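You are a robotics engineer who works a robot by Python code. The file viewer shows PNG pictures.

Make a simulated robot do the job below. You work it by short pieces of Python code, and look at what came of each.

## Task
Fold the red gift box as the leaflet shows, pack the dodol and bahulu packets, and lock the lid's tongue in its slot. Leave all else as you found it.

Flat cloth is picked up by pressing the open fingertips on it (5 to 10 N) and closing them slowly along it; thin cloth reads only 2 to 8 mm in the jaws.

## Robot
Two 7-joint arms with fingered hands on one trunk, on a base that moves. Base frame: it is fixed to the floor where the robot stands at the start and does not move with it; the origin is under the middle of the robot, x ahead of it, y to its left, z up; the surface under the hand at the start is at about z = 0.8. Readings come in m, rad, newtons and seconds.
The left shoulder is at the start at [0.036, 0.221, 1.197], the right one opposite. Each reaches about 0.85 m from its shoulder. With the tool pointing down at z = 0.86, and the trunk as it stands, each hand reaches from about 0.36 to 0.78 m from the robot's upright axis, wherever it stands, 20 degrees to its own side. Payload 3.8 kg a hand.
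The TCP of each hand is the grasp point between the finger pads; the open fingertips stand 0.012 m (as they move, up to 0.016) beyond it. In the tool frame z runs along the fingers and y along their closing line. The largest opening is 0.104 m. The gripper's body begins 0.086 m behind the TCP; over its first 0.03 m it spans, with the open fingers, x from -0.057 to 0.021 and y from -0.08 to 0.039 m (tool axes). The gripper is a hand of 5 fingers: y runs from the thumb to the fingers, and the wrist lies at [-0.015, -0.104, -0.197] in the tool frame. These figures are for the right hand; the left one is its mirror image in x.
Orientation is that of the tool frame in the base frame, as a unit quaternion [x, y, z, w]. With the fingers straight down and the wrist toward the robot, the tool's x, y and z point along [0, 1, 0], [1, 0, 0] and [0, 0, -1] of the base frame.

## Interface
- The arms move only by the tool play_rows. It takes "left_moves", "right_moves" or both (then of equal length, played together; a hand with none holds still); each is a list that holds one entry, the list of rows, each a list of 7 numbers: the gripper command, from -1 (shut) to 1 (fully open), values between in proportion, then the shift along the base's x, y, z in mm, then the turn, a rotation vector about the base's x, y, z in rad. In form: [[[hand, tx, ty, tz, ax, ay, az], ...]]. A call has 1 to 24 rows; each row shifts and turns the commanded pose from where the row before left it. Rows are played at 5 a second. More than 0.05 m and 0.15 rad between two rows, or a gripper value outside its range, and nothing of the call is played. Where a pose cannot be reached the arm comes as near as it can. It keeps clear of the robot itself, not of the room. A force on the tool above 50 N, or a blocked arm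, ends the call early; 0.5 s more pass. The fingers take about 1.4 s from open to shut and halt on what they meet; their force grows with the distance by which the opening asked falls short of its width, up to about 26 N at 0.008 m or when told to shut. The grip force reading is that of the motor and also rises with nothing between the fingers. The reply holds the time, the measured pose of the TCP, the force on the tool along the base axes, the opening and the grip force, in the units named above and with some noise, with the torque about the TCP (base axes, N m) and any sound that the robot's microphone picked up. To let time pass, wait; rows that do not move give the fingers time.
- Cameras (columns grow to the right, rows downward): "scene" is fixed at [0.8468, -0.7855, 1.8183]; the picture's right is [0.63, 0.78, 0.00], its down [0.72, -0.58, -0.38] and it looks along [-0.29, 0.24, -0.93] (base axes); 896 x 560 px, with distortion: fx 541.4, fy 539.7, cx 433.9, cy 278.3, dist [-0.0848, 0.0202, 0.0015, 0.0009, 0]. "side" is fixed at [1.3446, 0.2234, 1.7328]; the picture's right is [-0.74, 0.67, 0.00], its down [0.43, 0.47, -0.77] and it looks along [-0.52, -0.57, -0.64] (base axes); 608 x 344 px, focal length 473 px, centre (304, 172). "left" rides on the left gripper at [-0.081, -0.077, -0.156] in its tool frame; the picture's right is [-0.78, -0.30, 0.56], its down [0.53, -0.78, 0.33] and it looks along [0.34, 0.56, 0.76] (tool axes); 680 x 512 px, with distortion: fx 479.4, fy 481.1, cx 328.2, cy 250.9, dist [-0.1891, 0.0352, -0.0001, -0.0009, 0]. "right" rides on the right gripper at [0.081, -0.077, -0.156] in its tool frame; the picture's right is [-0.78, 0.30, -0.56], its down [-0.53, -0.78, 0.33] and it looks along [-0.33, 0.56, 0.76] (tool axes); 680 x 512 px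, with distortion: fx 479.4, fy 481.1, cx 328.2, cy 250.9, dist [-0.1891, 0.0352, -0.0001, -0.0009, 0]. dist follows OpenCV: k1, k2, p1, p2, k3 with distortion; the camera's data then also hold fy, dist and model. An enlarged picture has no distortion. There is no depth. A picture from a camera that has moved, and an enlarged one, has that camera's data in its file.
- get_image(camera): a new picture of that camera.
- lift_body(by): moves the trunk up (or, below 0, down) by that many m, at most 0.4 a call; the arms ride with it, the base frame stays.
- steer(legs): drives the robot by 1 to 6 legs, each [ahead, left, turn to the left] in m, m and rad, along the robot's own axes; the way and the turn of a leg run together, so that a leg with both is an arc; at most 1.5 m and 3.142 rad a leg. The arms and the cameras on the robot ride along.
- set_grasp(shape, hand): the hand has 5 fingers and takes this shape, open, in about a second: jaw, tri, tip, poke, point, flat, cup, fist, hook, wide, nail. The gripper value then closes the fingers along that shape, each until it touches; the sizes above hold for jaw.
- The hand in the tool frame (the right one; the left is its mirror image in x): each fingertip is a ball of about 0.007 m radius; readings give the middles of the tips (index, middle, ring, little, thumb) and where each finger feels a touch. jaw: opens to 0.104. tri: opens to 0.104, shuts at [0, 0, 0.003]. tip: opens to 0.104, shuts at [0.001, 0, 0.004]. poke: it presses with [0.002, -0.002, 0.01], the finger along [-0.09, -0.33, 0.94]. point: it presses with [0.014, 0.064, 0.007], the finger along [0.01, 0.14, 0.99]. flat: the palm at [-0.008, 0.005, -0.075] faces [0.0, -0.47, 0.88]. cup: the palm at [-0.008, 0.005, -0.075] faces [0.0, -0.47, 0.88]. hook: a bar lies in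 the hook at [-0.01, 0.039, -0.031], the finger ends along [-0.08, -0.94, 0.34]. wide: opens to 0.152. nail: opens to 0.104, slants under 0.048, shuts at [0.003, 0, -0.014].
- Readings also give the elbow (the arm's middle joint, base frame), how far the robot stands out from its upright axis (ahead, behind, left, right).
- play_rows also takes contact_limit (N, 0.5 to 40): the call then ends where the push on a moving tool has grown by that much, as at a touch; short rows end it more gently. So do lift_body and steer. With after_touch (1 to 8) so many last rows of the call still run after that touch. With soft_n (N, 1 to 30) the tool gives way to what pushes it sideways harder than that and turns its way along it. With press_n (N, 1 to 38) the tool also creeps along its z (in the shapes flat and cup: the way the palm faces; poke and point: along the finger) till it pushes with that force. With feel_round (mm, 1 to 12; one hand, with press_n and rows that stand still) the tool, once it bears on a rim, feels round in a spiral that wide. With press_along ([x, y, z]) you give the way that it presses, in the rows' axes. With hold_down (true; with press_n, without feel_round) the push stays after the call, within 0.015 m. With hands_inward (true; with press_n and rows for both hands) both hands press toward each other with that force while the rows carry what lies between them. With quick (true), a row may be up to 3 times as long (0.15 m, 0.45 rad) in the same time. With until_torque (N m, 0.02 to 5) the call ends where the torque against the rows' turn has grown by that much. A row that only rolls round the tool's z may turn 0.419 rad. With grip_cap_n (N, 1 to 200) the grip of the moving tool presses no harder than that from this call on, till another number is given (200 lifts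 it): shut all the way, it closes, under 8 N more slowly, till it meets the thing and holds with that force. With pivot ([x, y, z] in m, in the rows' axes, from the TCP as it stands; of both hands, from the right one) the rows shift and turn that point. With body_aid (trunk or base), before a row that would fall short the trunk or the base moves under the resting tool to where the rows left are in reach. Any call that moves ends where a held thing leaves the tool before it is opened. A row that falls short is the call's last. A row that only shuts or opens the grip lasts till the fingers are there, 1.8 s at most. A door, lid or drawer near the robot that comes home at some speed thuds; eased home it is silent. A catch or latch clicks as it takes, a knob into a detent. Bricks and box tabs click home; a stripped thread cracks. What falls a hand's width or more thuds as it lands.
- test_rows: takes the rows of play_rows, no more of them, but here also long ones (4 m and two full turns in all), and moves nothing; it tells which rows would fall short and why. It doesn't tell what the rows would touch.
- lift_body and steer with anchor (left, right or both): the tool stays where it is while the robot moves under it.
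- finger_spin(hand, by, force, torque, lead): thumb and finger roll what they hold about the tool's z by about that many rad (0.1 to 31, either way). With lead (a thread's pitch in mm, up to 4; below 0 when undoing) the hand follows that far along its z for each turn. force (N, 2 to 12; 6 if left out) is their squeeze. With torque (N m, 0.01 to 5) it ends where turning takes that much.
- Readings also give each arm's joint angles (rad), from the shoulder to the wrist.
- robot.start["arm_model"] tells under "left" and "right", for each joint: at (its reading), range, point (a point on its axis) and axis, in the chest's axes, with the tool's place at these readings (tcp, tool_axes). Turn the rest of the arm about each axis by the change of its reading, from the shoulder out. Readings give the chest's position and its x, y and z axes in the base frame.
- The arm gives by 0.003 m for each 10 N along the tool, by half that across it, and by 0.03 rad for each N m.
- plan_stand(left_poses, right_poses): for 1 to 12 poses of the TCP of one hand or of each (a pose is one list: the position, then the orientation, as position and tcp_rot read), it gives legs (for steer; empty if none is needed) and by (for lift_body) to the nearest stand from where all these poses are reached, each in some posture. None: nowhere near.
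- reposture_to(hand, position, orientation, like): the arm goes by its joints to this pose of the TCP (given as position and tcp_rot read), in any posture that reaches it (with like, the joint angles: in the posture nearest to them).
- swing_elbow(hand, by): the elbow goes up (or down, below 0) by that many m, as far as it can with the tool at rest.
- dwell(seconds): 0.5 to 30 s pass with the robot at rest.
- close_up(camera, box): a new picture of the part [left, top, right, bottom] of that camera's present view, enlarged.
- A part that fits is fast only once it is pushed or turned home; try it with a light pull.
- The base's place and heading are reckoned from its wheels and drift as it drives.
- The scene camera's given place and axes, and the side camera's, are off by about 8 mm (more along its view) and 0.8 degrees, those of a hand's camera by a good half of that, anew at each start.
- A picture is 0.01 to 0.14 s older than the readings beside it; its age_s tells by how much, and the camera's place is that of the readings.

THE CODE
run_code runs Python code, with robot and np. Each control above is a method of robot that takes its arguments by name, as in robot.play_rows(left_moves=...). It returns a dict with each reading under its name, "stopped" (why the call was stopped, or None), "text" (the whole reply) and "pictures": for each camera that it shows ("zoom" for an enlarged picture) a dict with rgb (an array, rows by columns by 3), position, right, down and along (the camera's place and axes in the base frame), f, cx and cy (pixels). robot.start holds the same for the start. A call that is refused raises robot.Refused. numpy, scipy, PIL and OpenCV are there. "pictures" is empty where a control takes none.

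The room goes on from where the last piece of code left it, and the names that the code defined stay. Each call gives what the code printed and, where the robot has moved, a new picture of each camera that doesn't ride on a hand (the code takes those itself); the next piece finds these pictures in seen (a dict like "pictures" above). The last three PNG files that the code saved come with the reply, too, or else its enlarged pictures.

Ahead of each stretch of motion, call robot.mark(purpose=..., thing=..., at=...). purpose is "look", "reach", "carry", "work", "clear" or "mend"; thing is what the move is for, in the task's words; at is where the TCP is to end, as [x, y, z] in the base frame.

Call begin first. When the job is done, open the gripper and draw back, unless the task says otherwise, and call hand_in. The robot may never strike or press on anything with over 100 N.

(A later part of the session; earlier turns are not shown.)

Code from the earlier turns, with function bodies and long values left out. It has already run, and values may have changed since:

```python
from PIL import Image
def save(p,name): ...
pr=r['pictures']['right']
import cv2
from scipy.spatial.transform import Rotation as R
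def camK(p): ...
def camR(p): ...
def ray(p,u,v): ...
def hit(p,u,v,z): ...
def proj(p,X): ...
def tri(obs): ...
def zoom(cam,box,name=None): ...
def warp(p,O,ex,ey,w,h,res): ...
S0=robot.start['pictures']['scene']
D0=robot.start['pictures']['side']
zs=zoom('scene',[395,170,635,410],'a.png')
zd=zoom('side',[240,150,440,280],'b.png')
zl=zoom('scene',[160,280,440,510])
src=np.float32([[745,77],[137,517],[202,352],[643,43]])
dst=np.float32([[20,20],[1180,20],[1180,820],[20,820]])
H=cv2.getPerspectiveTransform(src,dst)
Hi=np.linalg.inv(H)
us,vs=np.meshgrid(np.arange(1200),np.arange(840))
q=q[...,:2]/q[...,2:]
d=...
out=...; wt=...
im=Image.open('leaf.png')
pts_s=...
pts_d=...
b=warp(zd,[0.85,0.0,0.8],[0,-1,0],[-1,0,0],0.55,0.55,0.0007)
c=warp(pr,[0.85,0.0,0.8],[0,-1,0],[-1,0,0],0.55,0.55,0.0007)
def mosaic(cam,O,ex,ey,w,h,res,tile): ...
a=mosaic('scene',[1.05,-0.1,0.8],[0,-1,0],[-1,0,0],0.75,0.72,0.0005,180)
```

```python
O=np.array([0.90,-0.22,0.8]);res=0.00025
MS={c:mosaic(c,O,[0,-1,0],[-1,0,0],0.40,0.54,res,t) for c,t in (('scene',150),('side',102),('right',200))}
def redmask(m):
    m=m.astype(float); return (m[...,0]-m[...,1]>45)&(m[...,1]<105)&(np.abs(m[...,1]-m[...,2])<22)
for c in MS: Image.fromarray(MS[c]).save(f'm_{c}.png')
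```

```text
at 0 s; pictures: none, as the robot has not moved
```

View /workdir/runs/start0/m_scene.png

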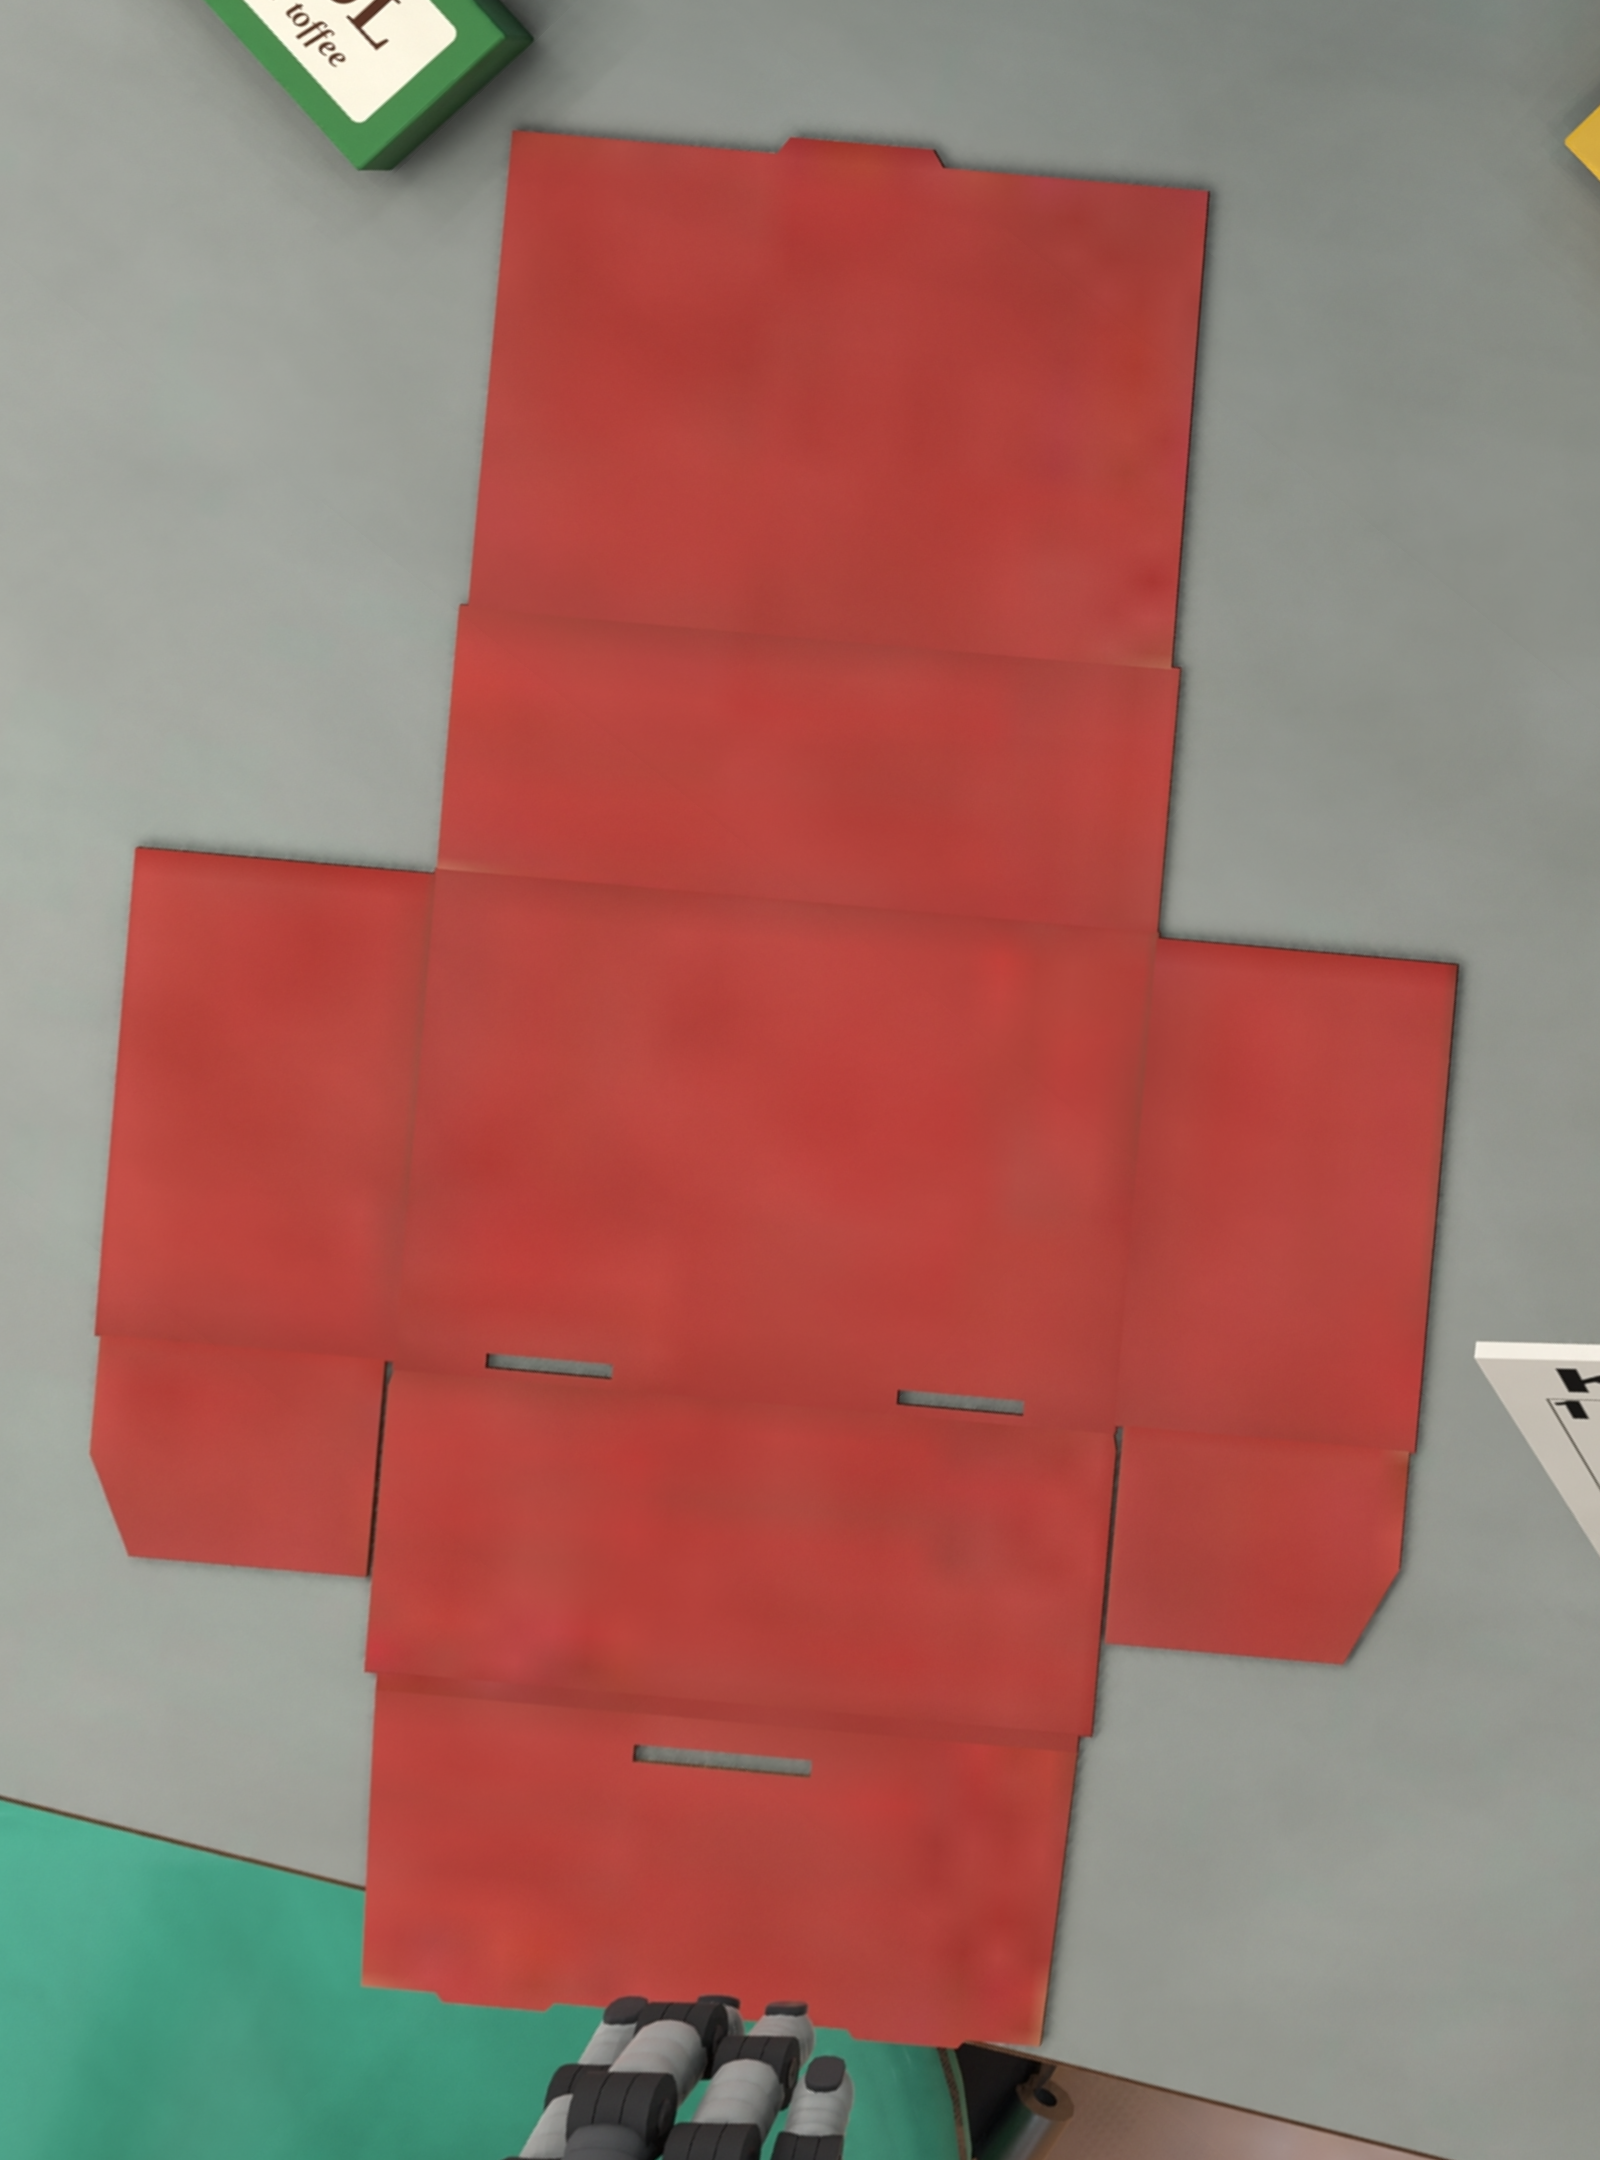

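View /workdir/runs/start0/m_right.png

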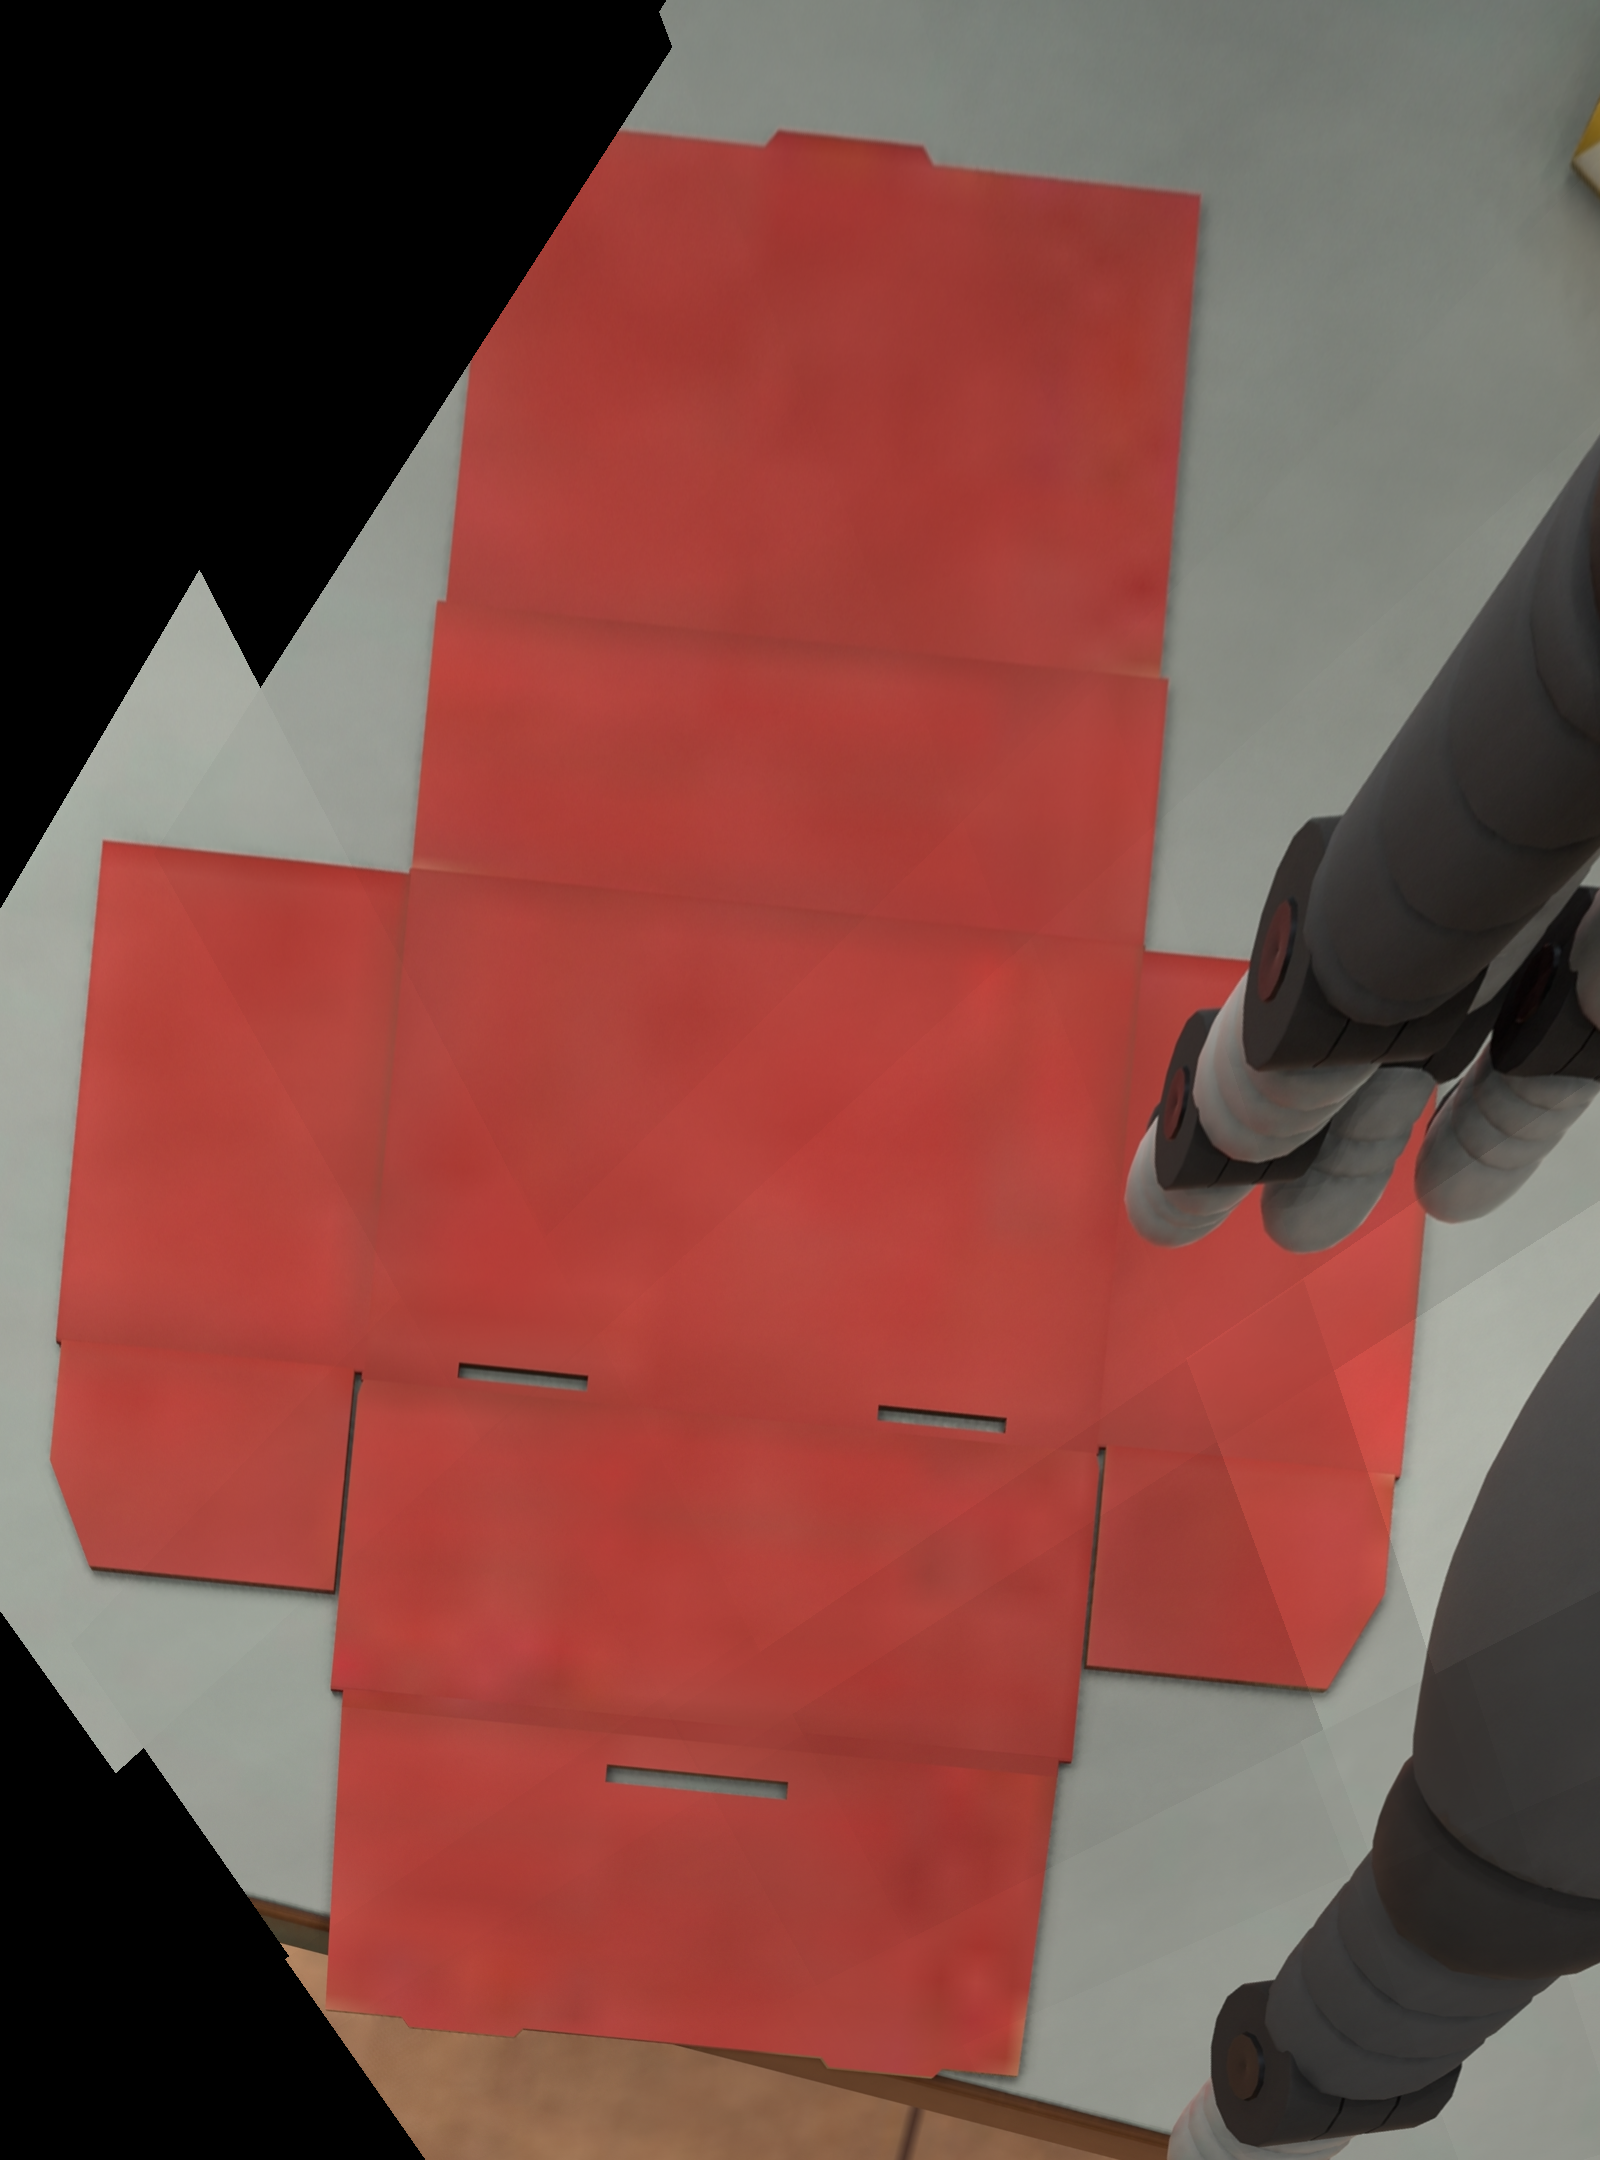

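```python
z1=zoom('right',[220,400,380,512],'a.png')
z2=zoom('side',[490,180,560,250],'b.png')
z3=zoom('scene',[620,40,700,110],'c.png')
print('leaf top L',tri([(S0,421,313),(D0,320,138)]))
print('leaf top R',tri([(S0,172,491),(D0,202,47)]))
print('leaf base back L',tri([(S0,436,373),(D0,275,176)]))
print('table corner',tri([(S0,590,150),(D0,487,263)]))
for n,(u,v) in dict(chair1=(117,178),chair2=(101,106),chair3=(261,51),chair4=(174,46),tleg=(567,82)).items(): print(n,hit(S0,u,v,0).round(3))
for n,(u,v) in dict(tFR=(15,385),tBL=(750,389)).items(): print(n,hit(S0,u,v,0.8).round(3))
print(robot.play_rows.__doc__)
```

```text
leaf top L (array([ 0.57167491, -0.59696108,  0.91608882]), [np.float64(0.02762129432809045), np.float64(0.02762129432809047)])
leaf top R (array([ 0.62883451, -1.05232025,  1.07380848]), [np.float64(0.0007772730238668496), np.float64(0.0007772730238667415)])
leaf base back L (array([ 0.67773506, -0.64387772,  0.81366357]), [np.float64(0.001323422398187534), np.float64(0.0013234223981875562)])
table corner (array([ 0.49328378, -0.03928191,  0.79733164]), [np.float64(0.006214574937479481), np.float64(0.006214574937479595)])
chair1 [-0.89  -1.041  0.   ]
chair2 [-1.289 -0.935  0.   ]
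chair3 [-1.092 -0.223  0.   ]
chair4 [-1.391 -0.517 -0.   ]
tleg [-0.088  0.716  0.   ]
tFR [ 0.178 -1.309  0.8  ]
tBL [ 1.085 -0.195  0.8  ]
None
at 0 s; pictures: a.png, b.png, c.png
```

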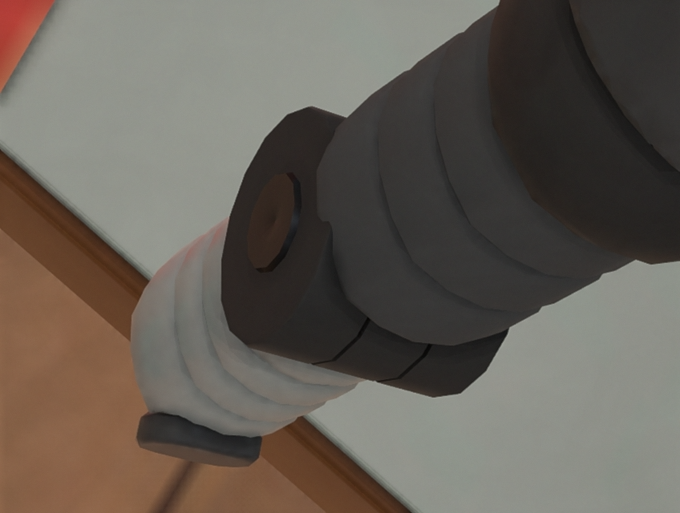

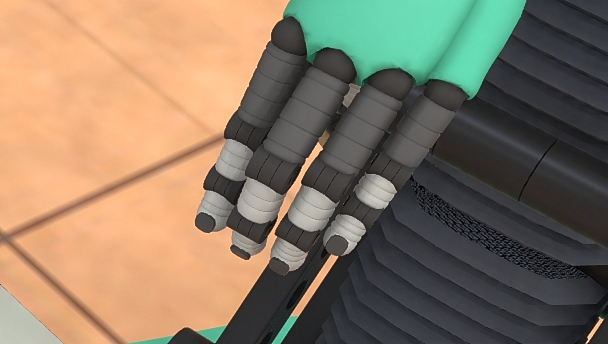

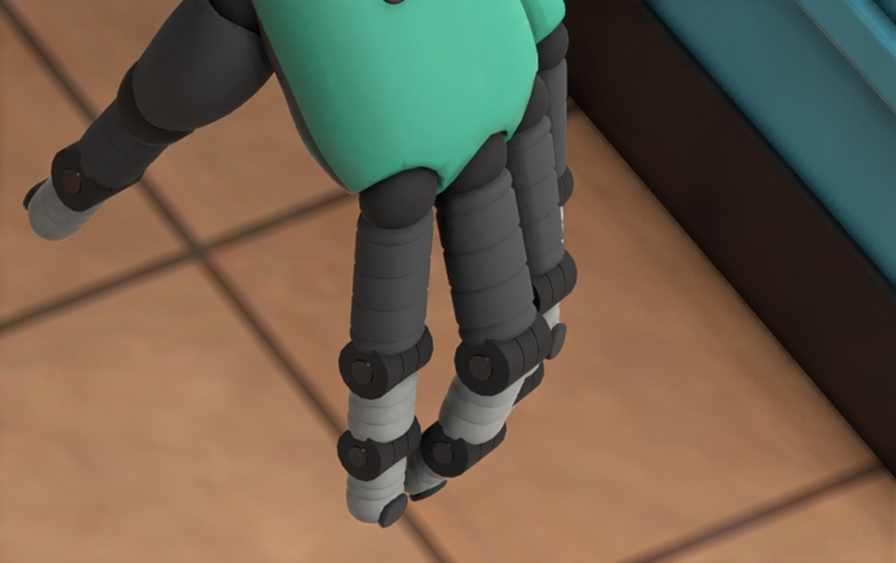

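```python
Image.fromarray(MS['side']).save('a.png')
zb=zoom('scene',[435,420,535,485],'b.png'); zdo=zoom('scene',[600,320,700,385],'c.png')
```

```text
at 0 s; pictures: b.png, c.png
```

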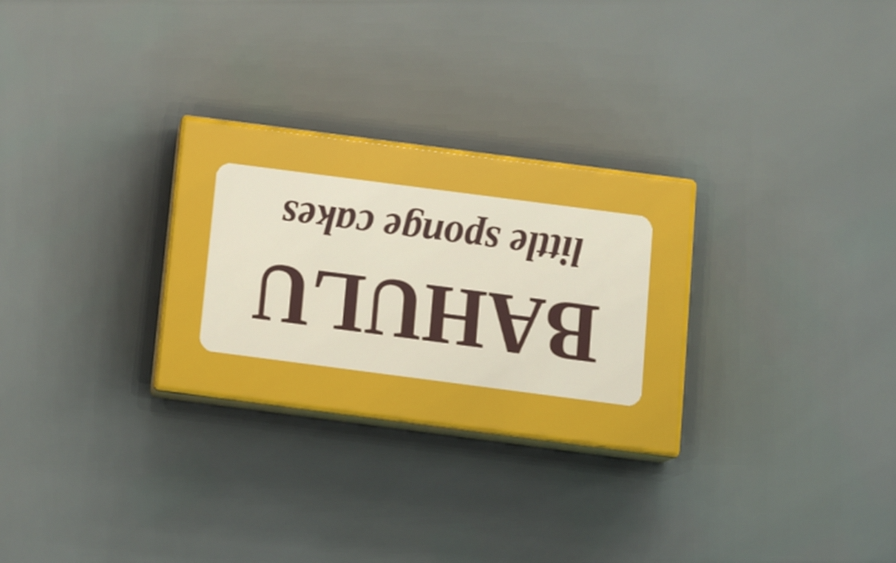

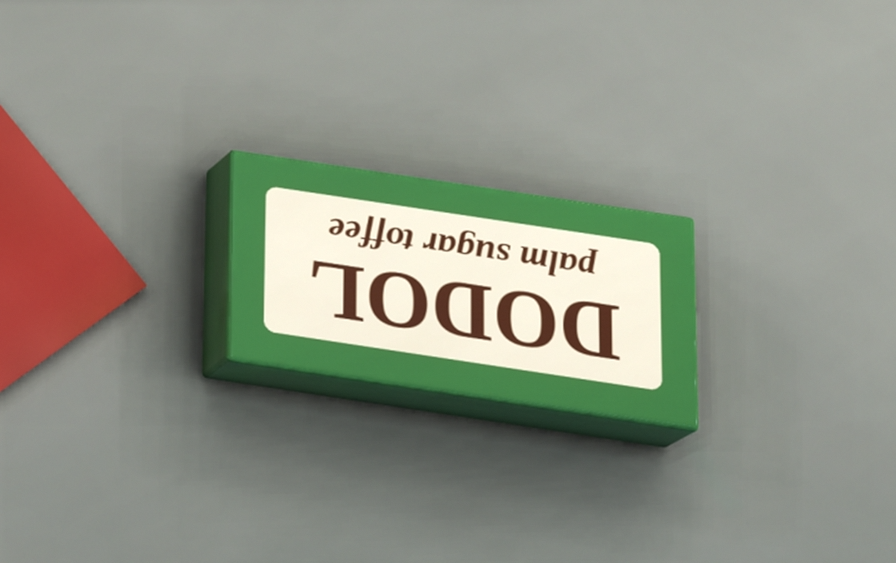

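```python
zb2=zoom('side',[180,170,270,220],'d.png'); zdo2=zoom('side',[248,264,338,315],'e.png')
```

```text
at 0 s; pictures: d.png, e.png
```

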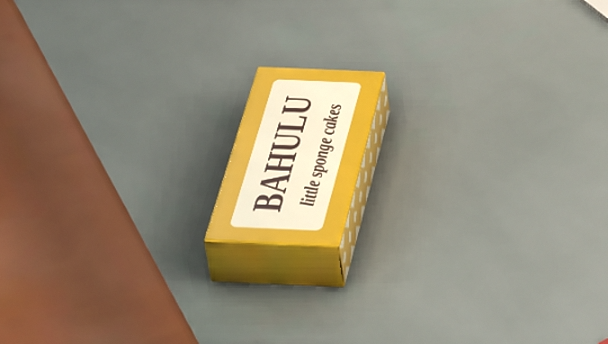

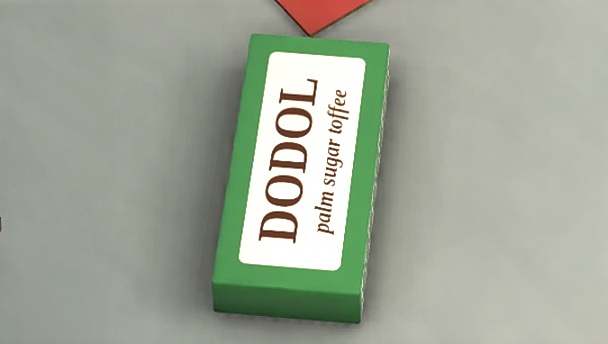

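View /workdir/runs/start0/m_side.png

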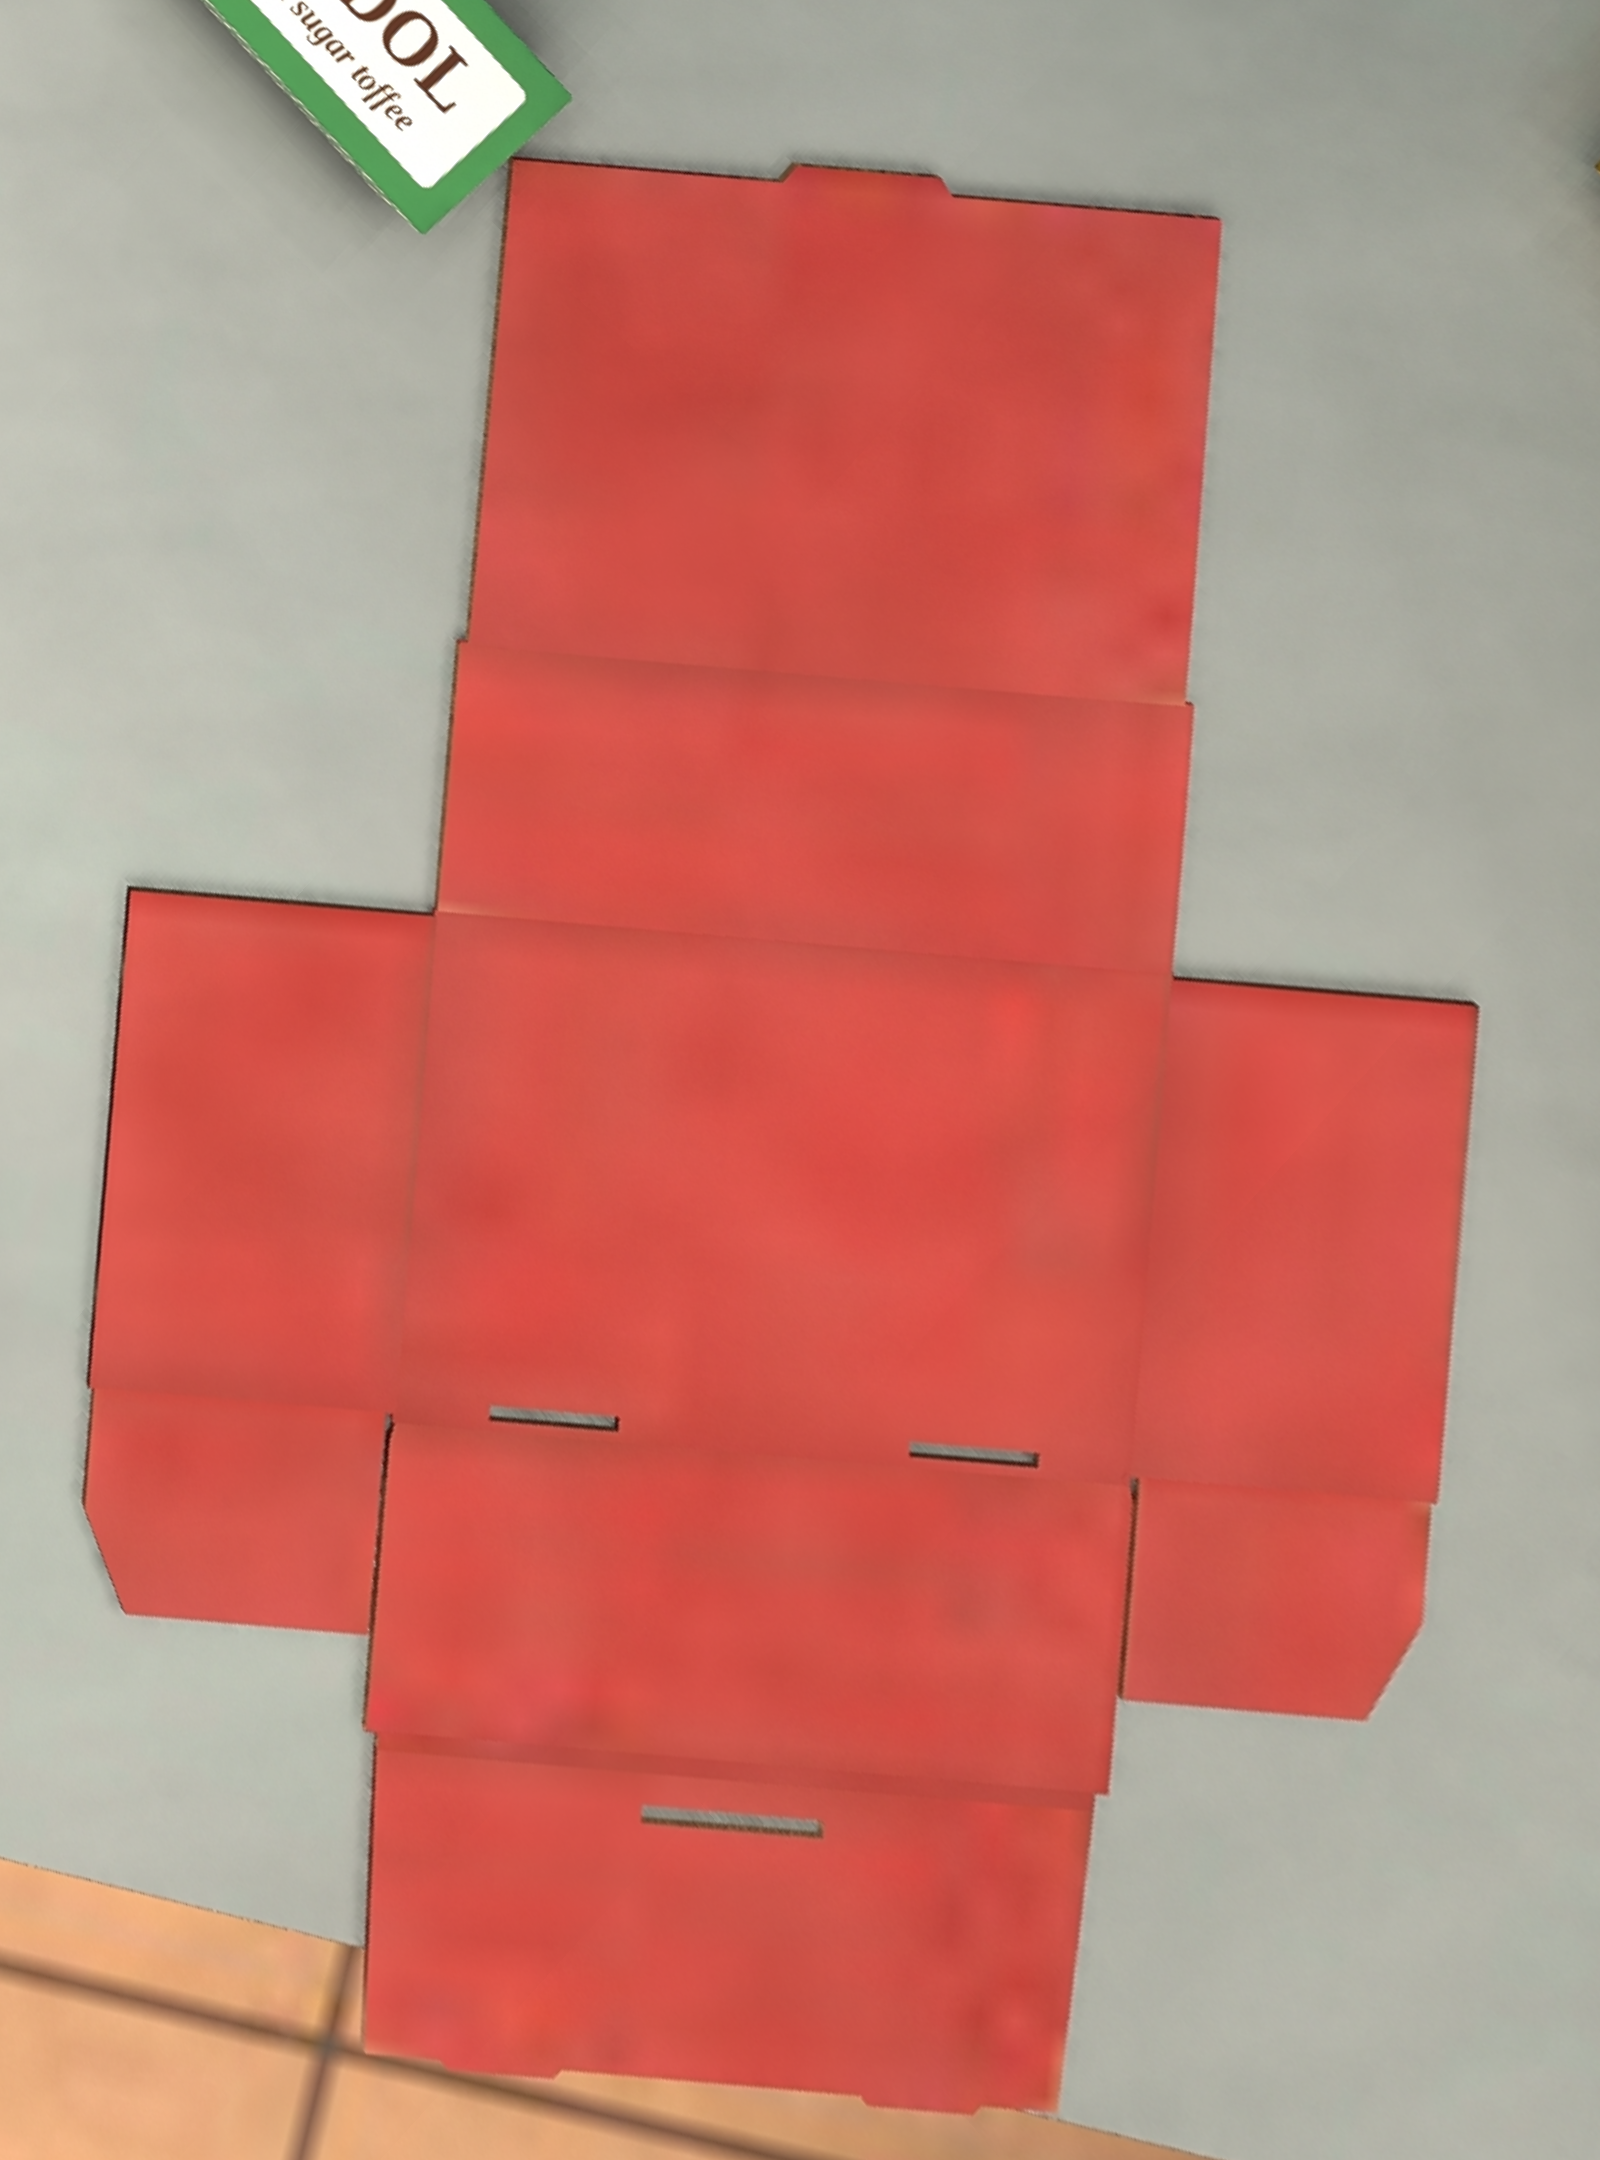

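```python
from scipy.optimize import least_squares
MP={'lidL':[(513,131),(513,161),None],'lidR':[(1207,192),(1220,220),(1200,195)],'backL':[(460,605),(459,643),(437,601)],'backR':[(1179,670),(1192,707),(1168,679)],
'sideLB':[(136,848),(131,891),(103,841)],'sideRB':[(1457,966),(1478,1007),None],'sideLF':[(96,1335),(91,1388),(57,1340)],'sideRF':[(1415,1452),(1437,1503),(1400,1476)],
'earL':[(129,1556),(126,1613),(91,1566)],'earR':[(1344,1664),(1367,1720),(1326,1689)],'frontL':[(365,1671),(366,1731),(332,1689)],'frontR':[(1091,1736),(1108,1794),(1071,1761)],
'innerL':[(361,1985),(367,2053),(327,2010)],'innerR':[(1041,2046),(1058,2111),(1018,2075)],'floorLB':[(437,868),(437,912),(411,869)],'floorRB':[(1158,932),(1172,976),(1144,946)]}
OBS=[] # (cam, position, Rcam, dir in cam, point name, stand index)
def addray(cam,p,dirw,name,stand=0):
    OBS.append((cam,np.array(p['position'],float),camR(p),camR(p).T@(dirw/np.linalg.norm(dirw)),name,stand))
for k,v in MP.items():
    for cam,p,uv in zip(('scene','side','right'),(S0,D0,pr),v):
        if uv: addray(cam,p,O+np.array([-uv[1]*res,-uv[0]*res,0])-np.array(p['position']),k)
PK={'b1':[(184,115),(385,72)],'b2':[(696,180),(339,246)],'b3':[(679,457),(204,241)],'b4':[(153,388),(258,67)],
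    'd1':[(232,150),(389,43)],'d2':[(694,218),(362,294)],'d3':[(697,430),(212,282)],'d4':[(227,358),(251,33)]}
for k,v in PK.items():
    ps=(zb,zb2) if k[0]=='b' else (zdo,zdo2)
    for cam,p,uv in zip(('scene','side'),ps,v): addray(cam,p,ray(p,*uv),k)
addray('scene',S0,ray(S0,172,491),'leafTR');addray('side',D0,ray(D0,202,47),'leafTR')
CAMS=['scene','side','right','left']
def BA(ztab=0.8015,zs=0.002):
    names=sorted({o[4] for o in OBS}); X0={}
    for n in names:
        A=np.zeros((3,3));b=np.zeros(3)
        for o in OBS:
            if o[4]==n:
                r=o[2]@o[3];M=np.eye(3)-np.outer(r,r);A+=M;b+=M@o[1]
        X0[n]=np.linalg.solve(A+1e-9*np.eye(3),b)
    x0=np.concatenate([np.zeros(24),[ztab]]+[X0[n] for n in names])
    def f(x):
        out=[];P={n:x[25+3*i:28+3*i] for i,n in enumerate(names)}
        for cam,pos,Rc,d,n,st in OBS:
            c=x[6*CAMS.index(cam):][:6]
            r=Rc@R.from_rotvec(c[3:]).apply(d); e=P[n]-(pos+Rc@c[:3])
            out+=list(np.cross(r,e)/(0.0004 if n!='leafTR' else 0.002))
        for i,cam in enumerate(CAMS):
            s=1 if i<2 else 0.55
            out+=list(x[6*i:6*i+3]/(s*np.array([0.005,0.005,0.009])))+list(x[6*i+3:6*i+6]/(s*0.009))
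        for n in names:
            if n in MP: out.append((P[n][2]-x[24])/0.0004)
        out.append((x[24]-ztab)/zs)
        return np.array(out)
    s=least_squares(f,x0); x=s.x
    return {c:x[6*i:6*i+6] for i,c in enumerate(CAMS)},{n:x[25+3*i:28+3*i] for i,n in enumerate(names)},x[24],s
COR,P,zt,s=BA(zs=0.01)
print(zt,s.cost);print({k:v.round(4) for k,v in COR.items()})
for n in P: print(n,P[n].round(4))
ev=sum(P[a+'L'+b]-P[a+'R'+b] for a,b in (('side','B'),('side','F'),('ear',''),('front',''),('back',''))); ev[2]=0; ev/=np.linalg.norm(ev); eu=np.array([ev[1],-ev[0],0])
print('yaw',np.degrees(np.arctan2(eu[1],eu[0])))
c=(P['floorLB']+P['floorRB'])/2
for n in MP: print(n,(np.array([(P[n]-c)@eu,(P[n]-c)@ev])*1000).round(1))
for k in 'bd': print(k,[round(np.linalg.norm(P[k+a]-P[k+b])*1000,1) for a,b in('12','23','34','41')],np.mean([P[k+a] for a in '1234'],0))
```

```text
0.8030344926209696 8.138141897928682
{'scene': array([-0.0017, -0.0015, -0.0063,  0.0059,  0.0012,  0.0001]), 'side': array([-0.0021,  0.0002,  0.0055, -0.0032,  0.0028,  0.0034]), 'right': array([-0.0009, -0.0006,  0.0005, -0.0003,  0.0049, -0.0094]), 'left': array([-0.,  0., -0., -0., -0.,  0.])}
b1 [ 0.7816 -0.6869  0.825 ]
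b2 [ 0.8602 -0.6112  0.8255]
b3 [ 0.8988 -0.6511  0.8251]
b4 [ 0.8199 -0.7272  0.8246]
backL [ 0.7441 -0.3295  0.8029]
backR [ 0.7278 -0.5106  0.803 ]
d1 [ 0.8537 -0.3117  0.8192]
d2 [ 0.9308 -0.2414  0.8189]
d3 [ 0.9641 -0.2785  0.8188]
d4 [ 0.8867 -0.3483  0.8191]
earL [ 0.5049 -0.2457  0.8031]
earR [ 0.4779 -0.5517  0.8031]
floorLB [ 0.6779 -0.3236  0.803 ]
floorRB [ 0.6617 -0.5051  0.803 ]
frontL [ 0.4756 -0.305   0.8029]
frontR [ 0.4595 -0.488   0.803 ]
innerL [ 0.3965 -0.3042  0.8031]
innerR [ 0.3815 -0.4753  0.803 ]
leafTR [ 0.6211 -1.0566  1.0637]
lidL [ 0.8633 -0.3434  0.8031]
lidR [ 0.848 -0.518  0.803]
sideLB [ 0.6832 -0.2479  0.8031]
sideLF [ 0.5605 -0.2373  0.8031]
sideRB [ 0.6535 -0.5805  0.8031]
sideRF [ 0.5311 -0.5697  0.803 ]
yaw -5.074360622067916
lidL [186.5  87.8]
lidR [186.7 -87.5]
backL [66.6 91. ]
backR [ 66.3 -90.7]
sideLB [ -1.4 167. ]
sideRB [  -1.5 -166.9]
sideLF [-124.5  166.7]
sideRF [-124.4 -167. ]
earL [-179.1  153.4]
earR [-179.  -153.8]
frontL [-203.1   91.7]
frontR [-202.9  -92. ]
innerL [-281.9   85.5]
innerR [-281.8  -86.2]
floorLB [ 0.  91.1]
floorRB [ -0.  -91.1]
b [np.float64(109.1), np.float64(55.6), np.float64(109.6), np.float64(55.6)] [ 0.84012808 -0.66909495  0.82507002]
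d [np.float64(104.3), np.float64(49.8), np.float64(104.2), np.float64(49.3)] [ 0.90879931 -0.29499907  0.81899382]
at 0 s; pictures: none, as the robot has not moved
```

```python
ST=dict(robot.start)
def upd(r,show=True):
    global ST
    for k,v in r.items():
        if k!='pictures': ST[k]=v
    if show:
        print('t',r.get('time'),'stopped',r.get('stopped'))
        for h in ('left','right'):
            print(' ',h,r[h+'_position'],'F',r[h+'_contact_force'],'T',r[h+'_wrist_torque'],'gap',r[h+'_finger_gap'],'gf',r[h+'_grasp_force'],'q',r[h+'_joint angles'],'elb',r[h+'_elbow'])
        known=('time','left_position','right_position','left_tcp','right_tcp','left_contact_force','right_contact_force','left_wrist','right_wrist','left_finger_gap','right_finger_gap','left_grasp','right_grasp','left_shape','right_shape','left_fingertips','right_fingertips','left_joint','right_joint','left_elbow','right_elbow','trunk travel','robot x','stands out','chest')
        for l in r['text'].split('\n'):
            if l and not l.startswith(known): print('  >',l)
    return r
def pose(h): return np.array(ST[h+'_position'],float),R.from_quat(ST[h+'_tcp_rot'])
robot.mark(purpose='reach',thing='red gift box',at=[0.525,-0.367,1.007])
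r=upd(robot.steer(legs=[[0.044,-0.318,-0.0886]]))
print(r['robot x, y, heading'],r['chest position'])
r=upd(robot.set_grasp(shape='nail',hand='left'));print(r['left_fingertips'])
r=upd(robot.set_grasp(shape='poke',hand='right'));print(r['right_fingertips'])
L1=robot.get_image(camera='left')['pictures']['left'];save(L1,'left.png')
R1=robot.get_image(camera='right')['pictures']['right'];save(R1,'right.png')
```

```text
t 3.0 stopped None
  left [0.5237, -0.3716, 1.0079] F [0.0, 1.1, -0.1] T [-0.02, 0.01, -0.02] gap 0.1036 gf 0.1 q [0.813, 0.051, -0.682, 1.885, 0.093, -1.911, 0.71] elb [0.2931, -0.1297, 0.9927]
  right [0.3808, -0.8056, 0.9705] F [0.9, -0.4, -1.0] T [-0.03, 0.05, 0.01] gap 0.1037 gf 0.0 q [-0.063, 2.553, -0.651, 2.138, 1.145, 0.14, 1.161] elb [0.086, -0.7289, 1.4244]
[0.0279, -0.3278, -0.094] [0.0254, -0.3237, 1.2005]
t 3.9 stopped None
  left [0.5231, -0.3715, 1.0077] F [-0.6, 0.0, -0.4] T [0.04, 0.01, 0.01] gap 0.1037 gf 0.1 q [0.813, 0.051, -0.682, 1.885, 0.093, -1.911, 0.71] elb [0.2945, -0.1295, 0.9934]
  right [0.3808, -0.8061, 0.9702] F [0.2, -0.3, 0.5] T [0.04, 0.0, -0.01] gap 0.1037 gf 0.1 q [-0.063, 2.555, -0.651, 2.138, 1.145, 0.14, 1.161] elb [0.086, -0.7289, 1.4244]
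[[0.0001, 0.0586, 0.0029], [0.0085, -0.003, -0.042], [0.0256, -0.0084, -0.0503], [0.0366, -0.0087, -0.0559], [-0.0002, -0.0592, 0.0018]]
t 5.5 stopped None
  left [0.5231, -0.3714, 1.0078] F [0.8, -0.2, -0.3] T [0.0, 0.01, -0.01] gap 0.1041 gf 0.1 q [0.813, 0.051, -0.682, 1.885, 0.093, -1.911, 0.71] elb [0.2945, -0.1295, 0.9934]
  right [0.3806, -0.8061, 0.9703] F [0.1, 0.2, 0.3] T [-0.02, 0.01, 0.03] gap 0.0001 gf 0.0 q [-0.063, 2.553, -0.651, 2.138, 1.145, 0.14, 1.161] elb [0.0827, -0.7293, 1.4213]
[[0.0011, 0.0076, 0.0056], [-0.0086, -0.0028, -0.0466], [-0.0245, -0.0071, -0.0509], [-0.0378, -0.009, -0.0578], [0.0095, 0.0008, -0.0377]]
at 6 s; pictures: scene, side, left.png, right.png
```

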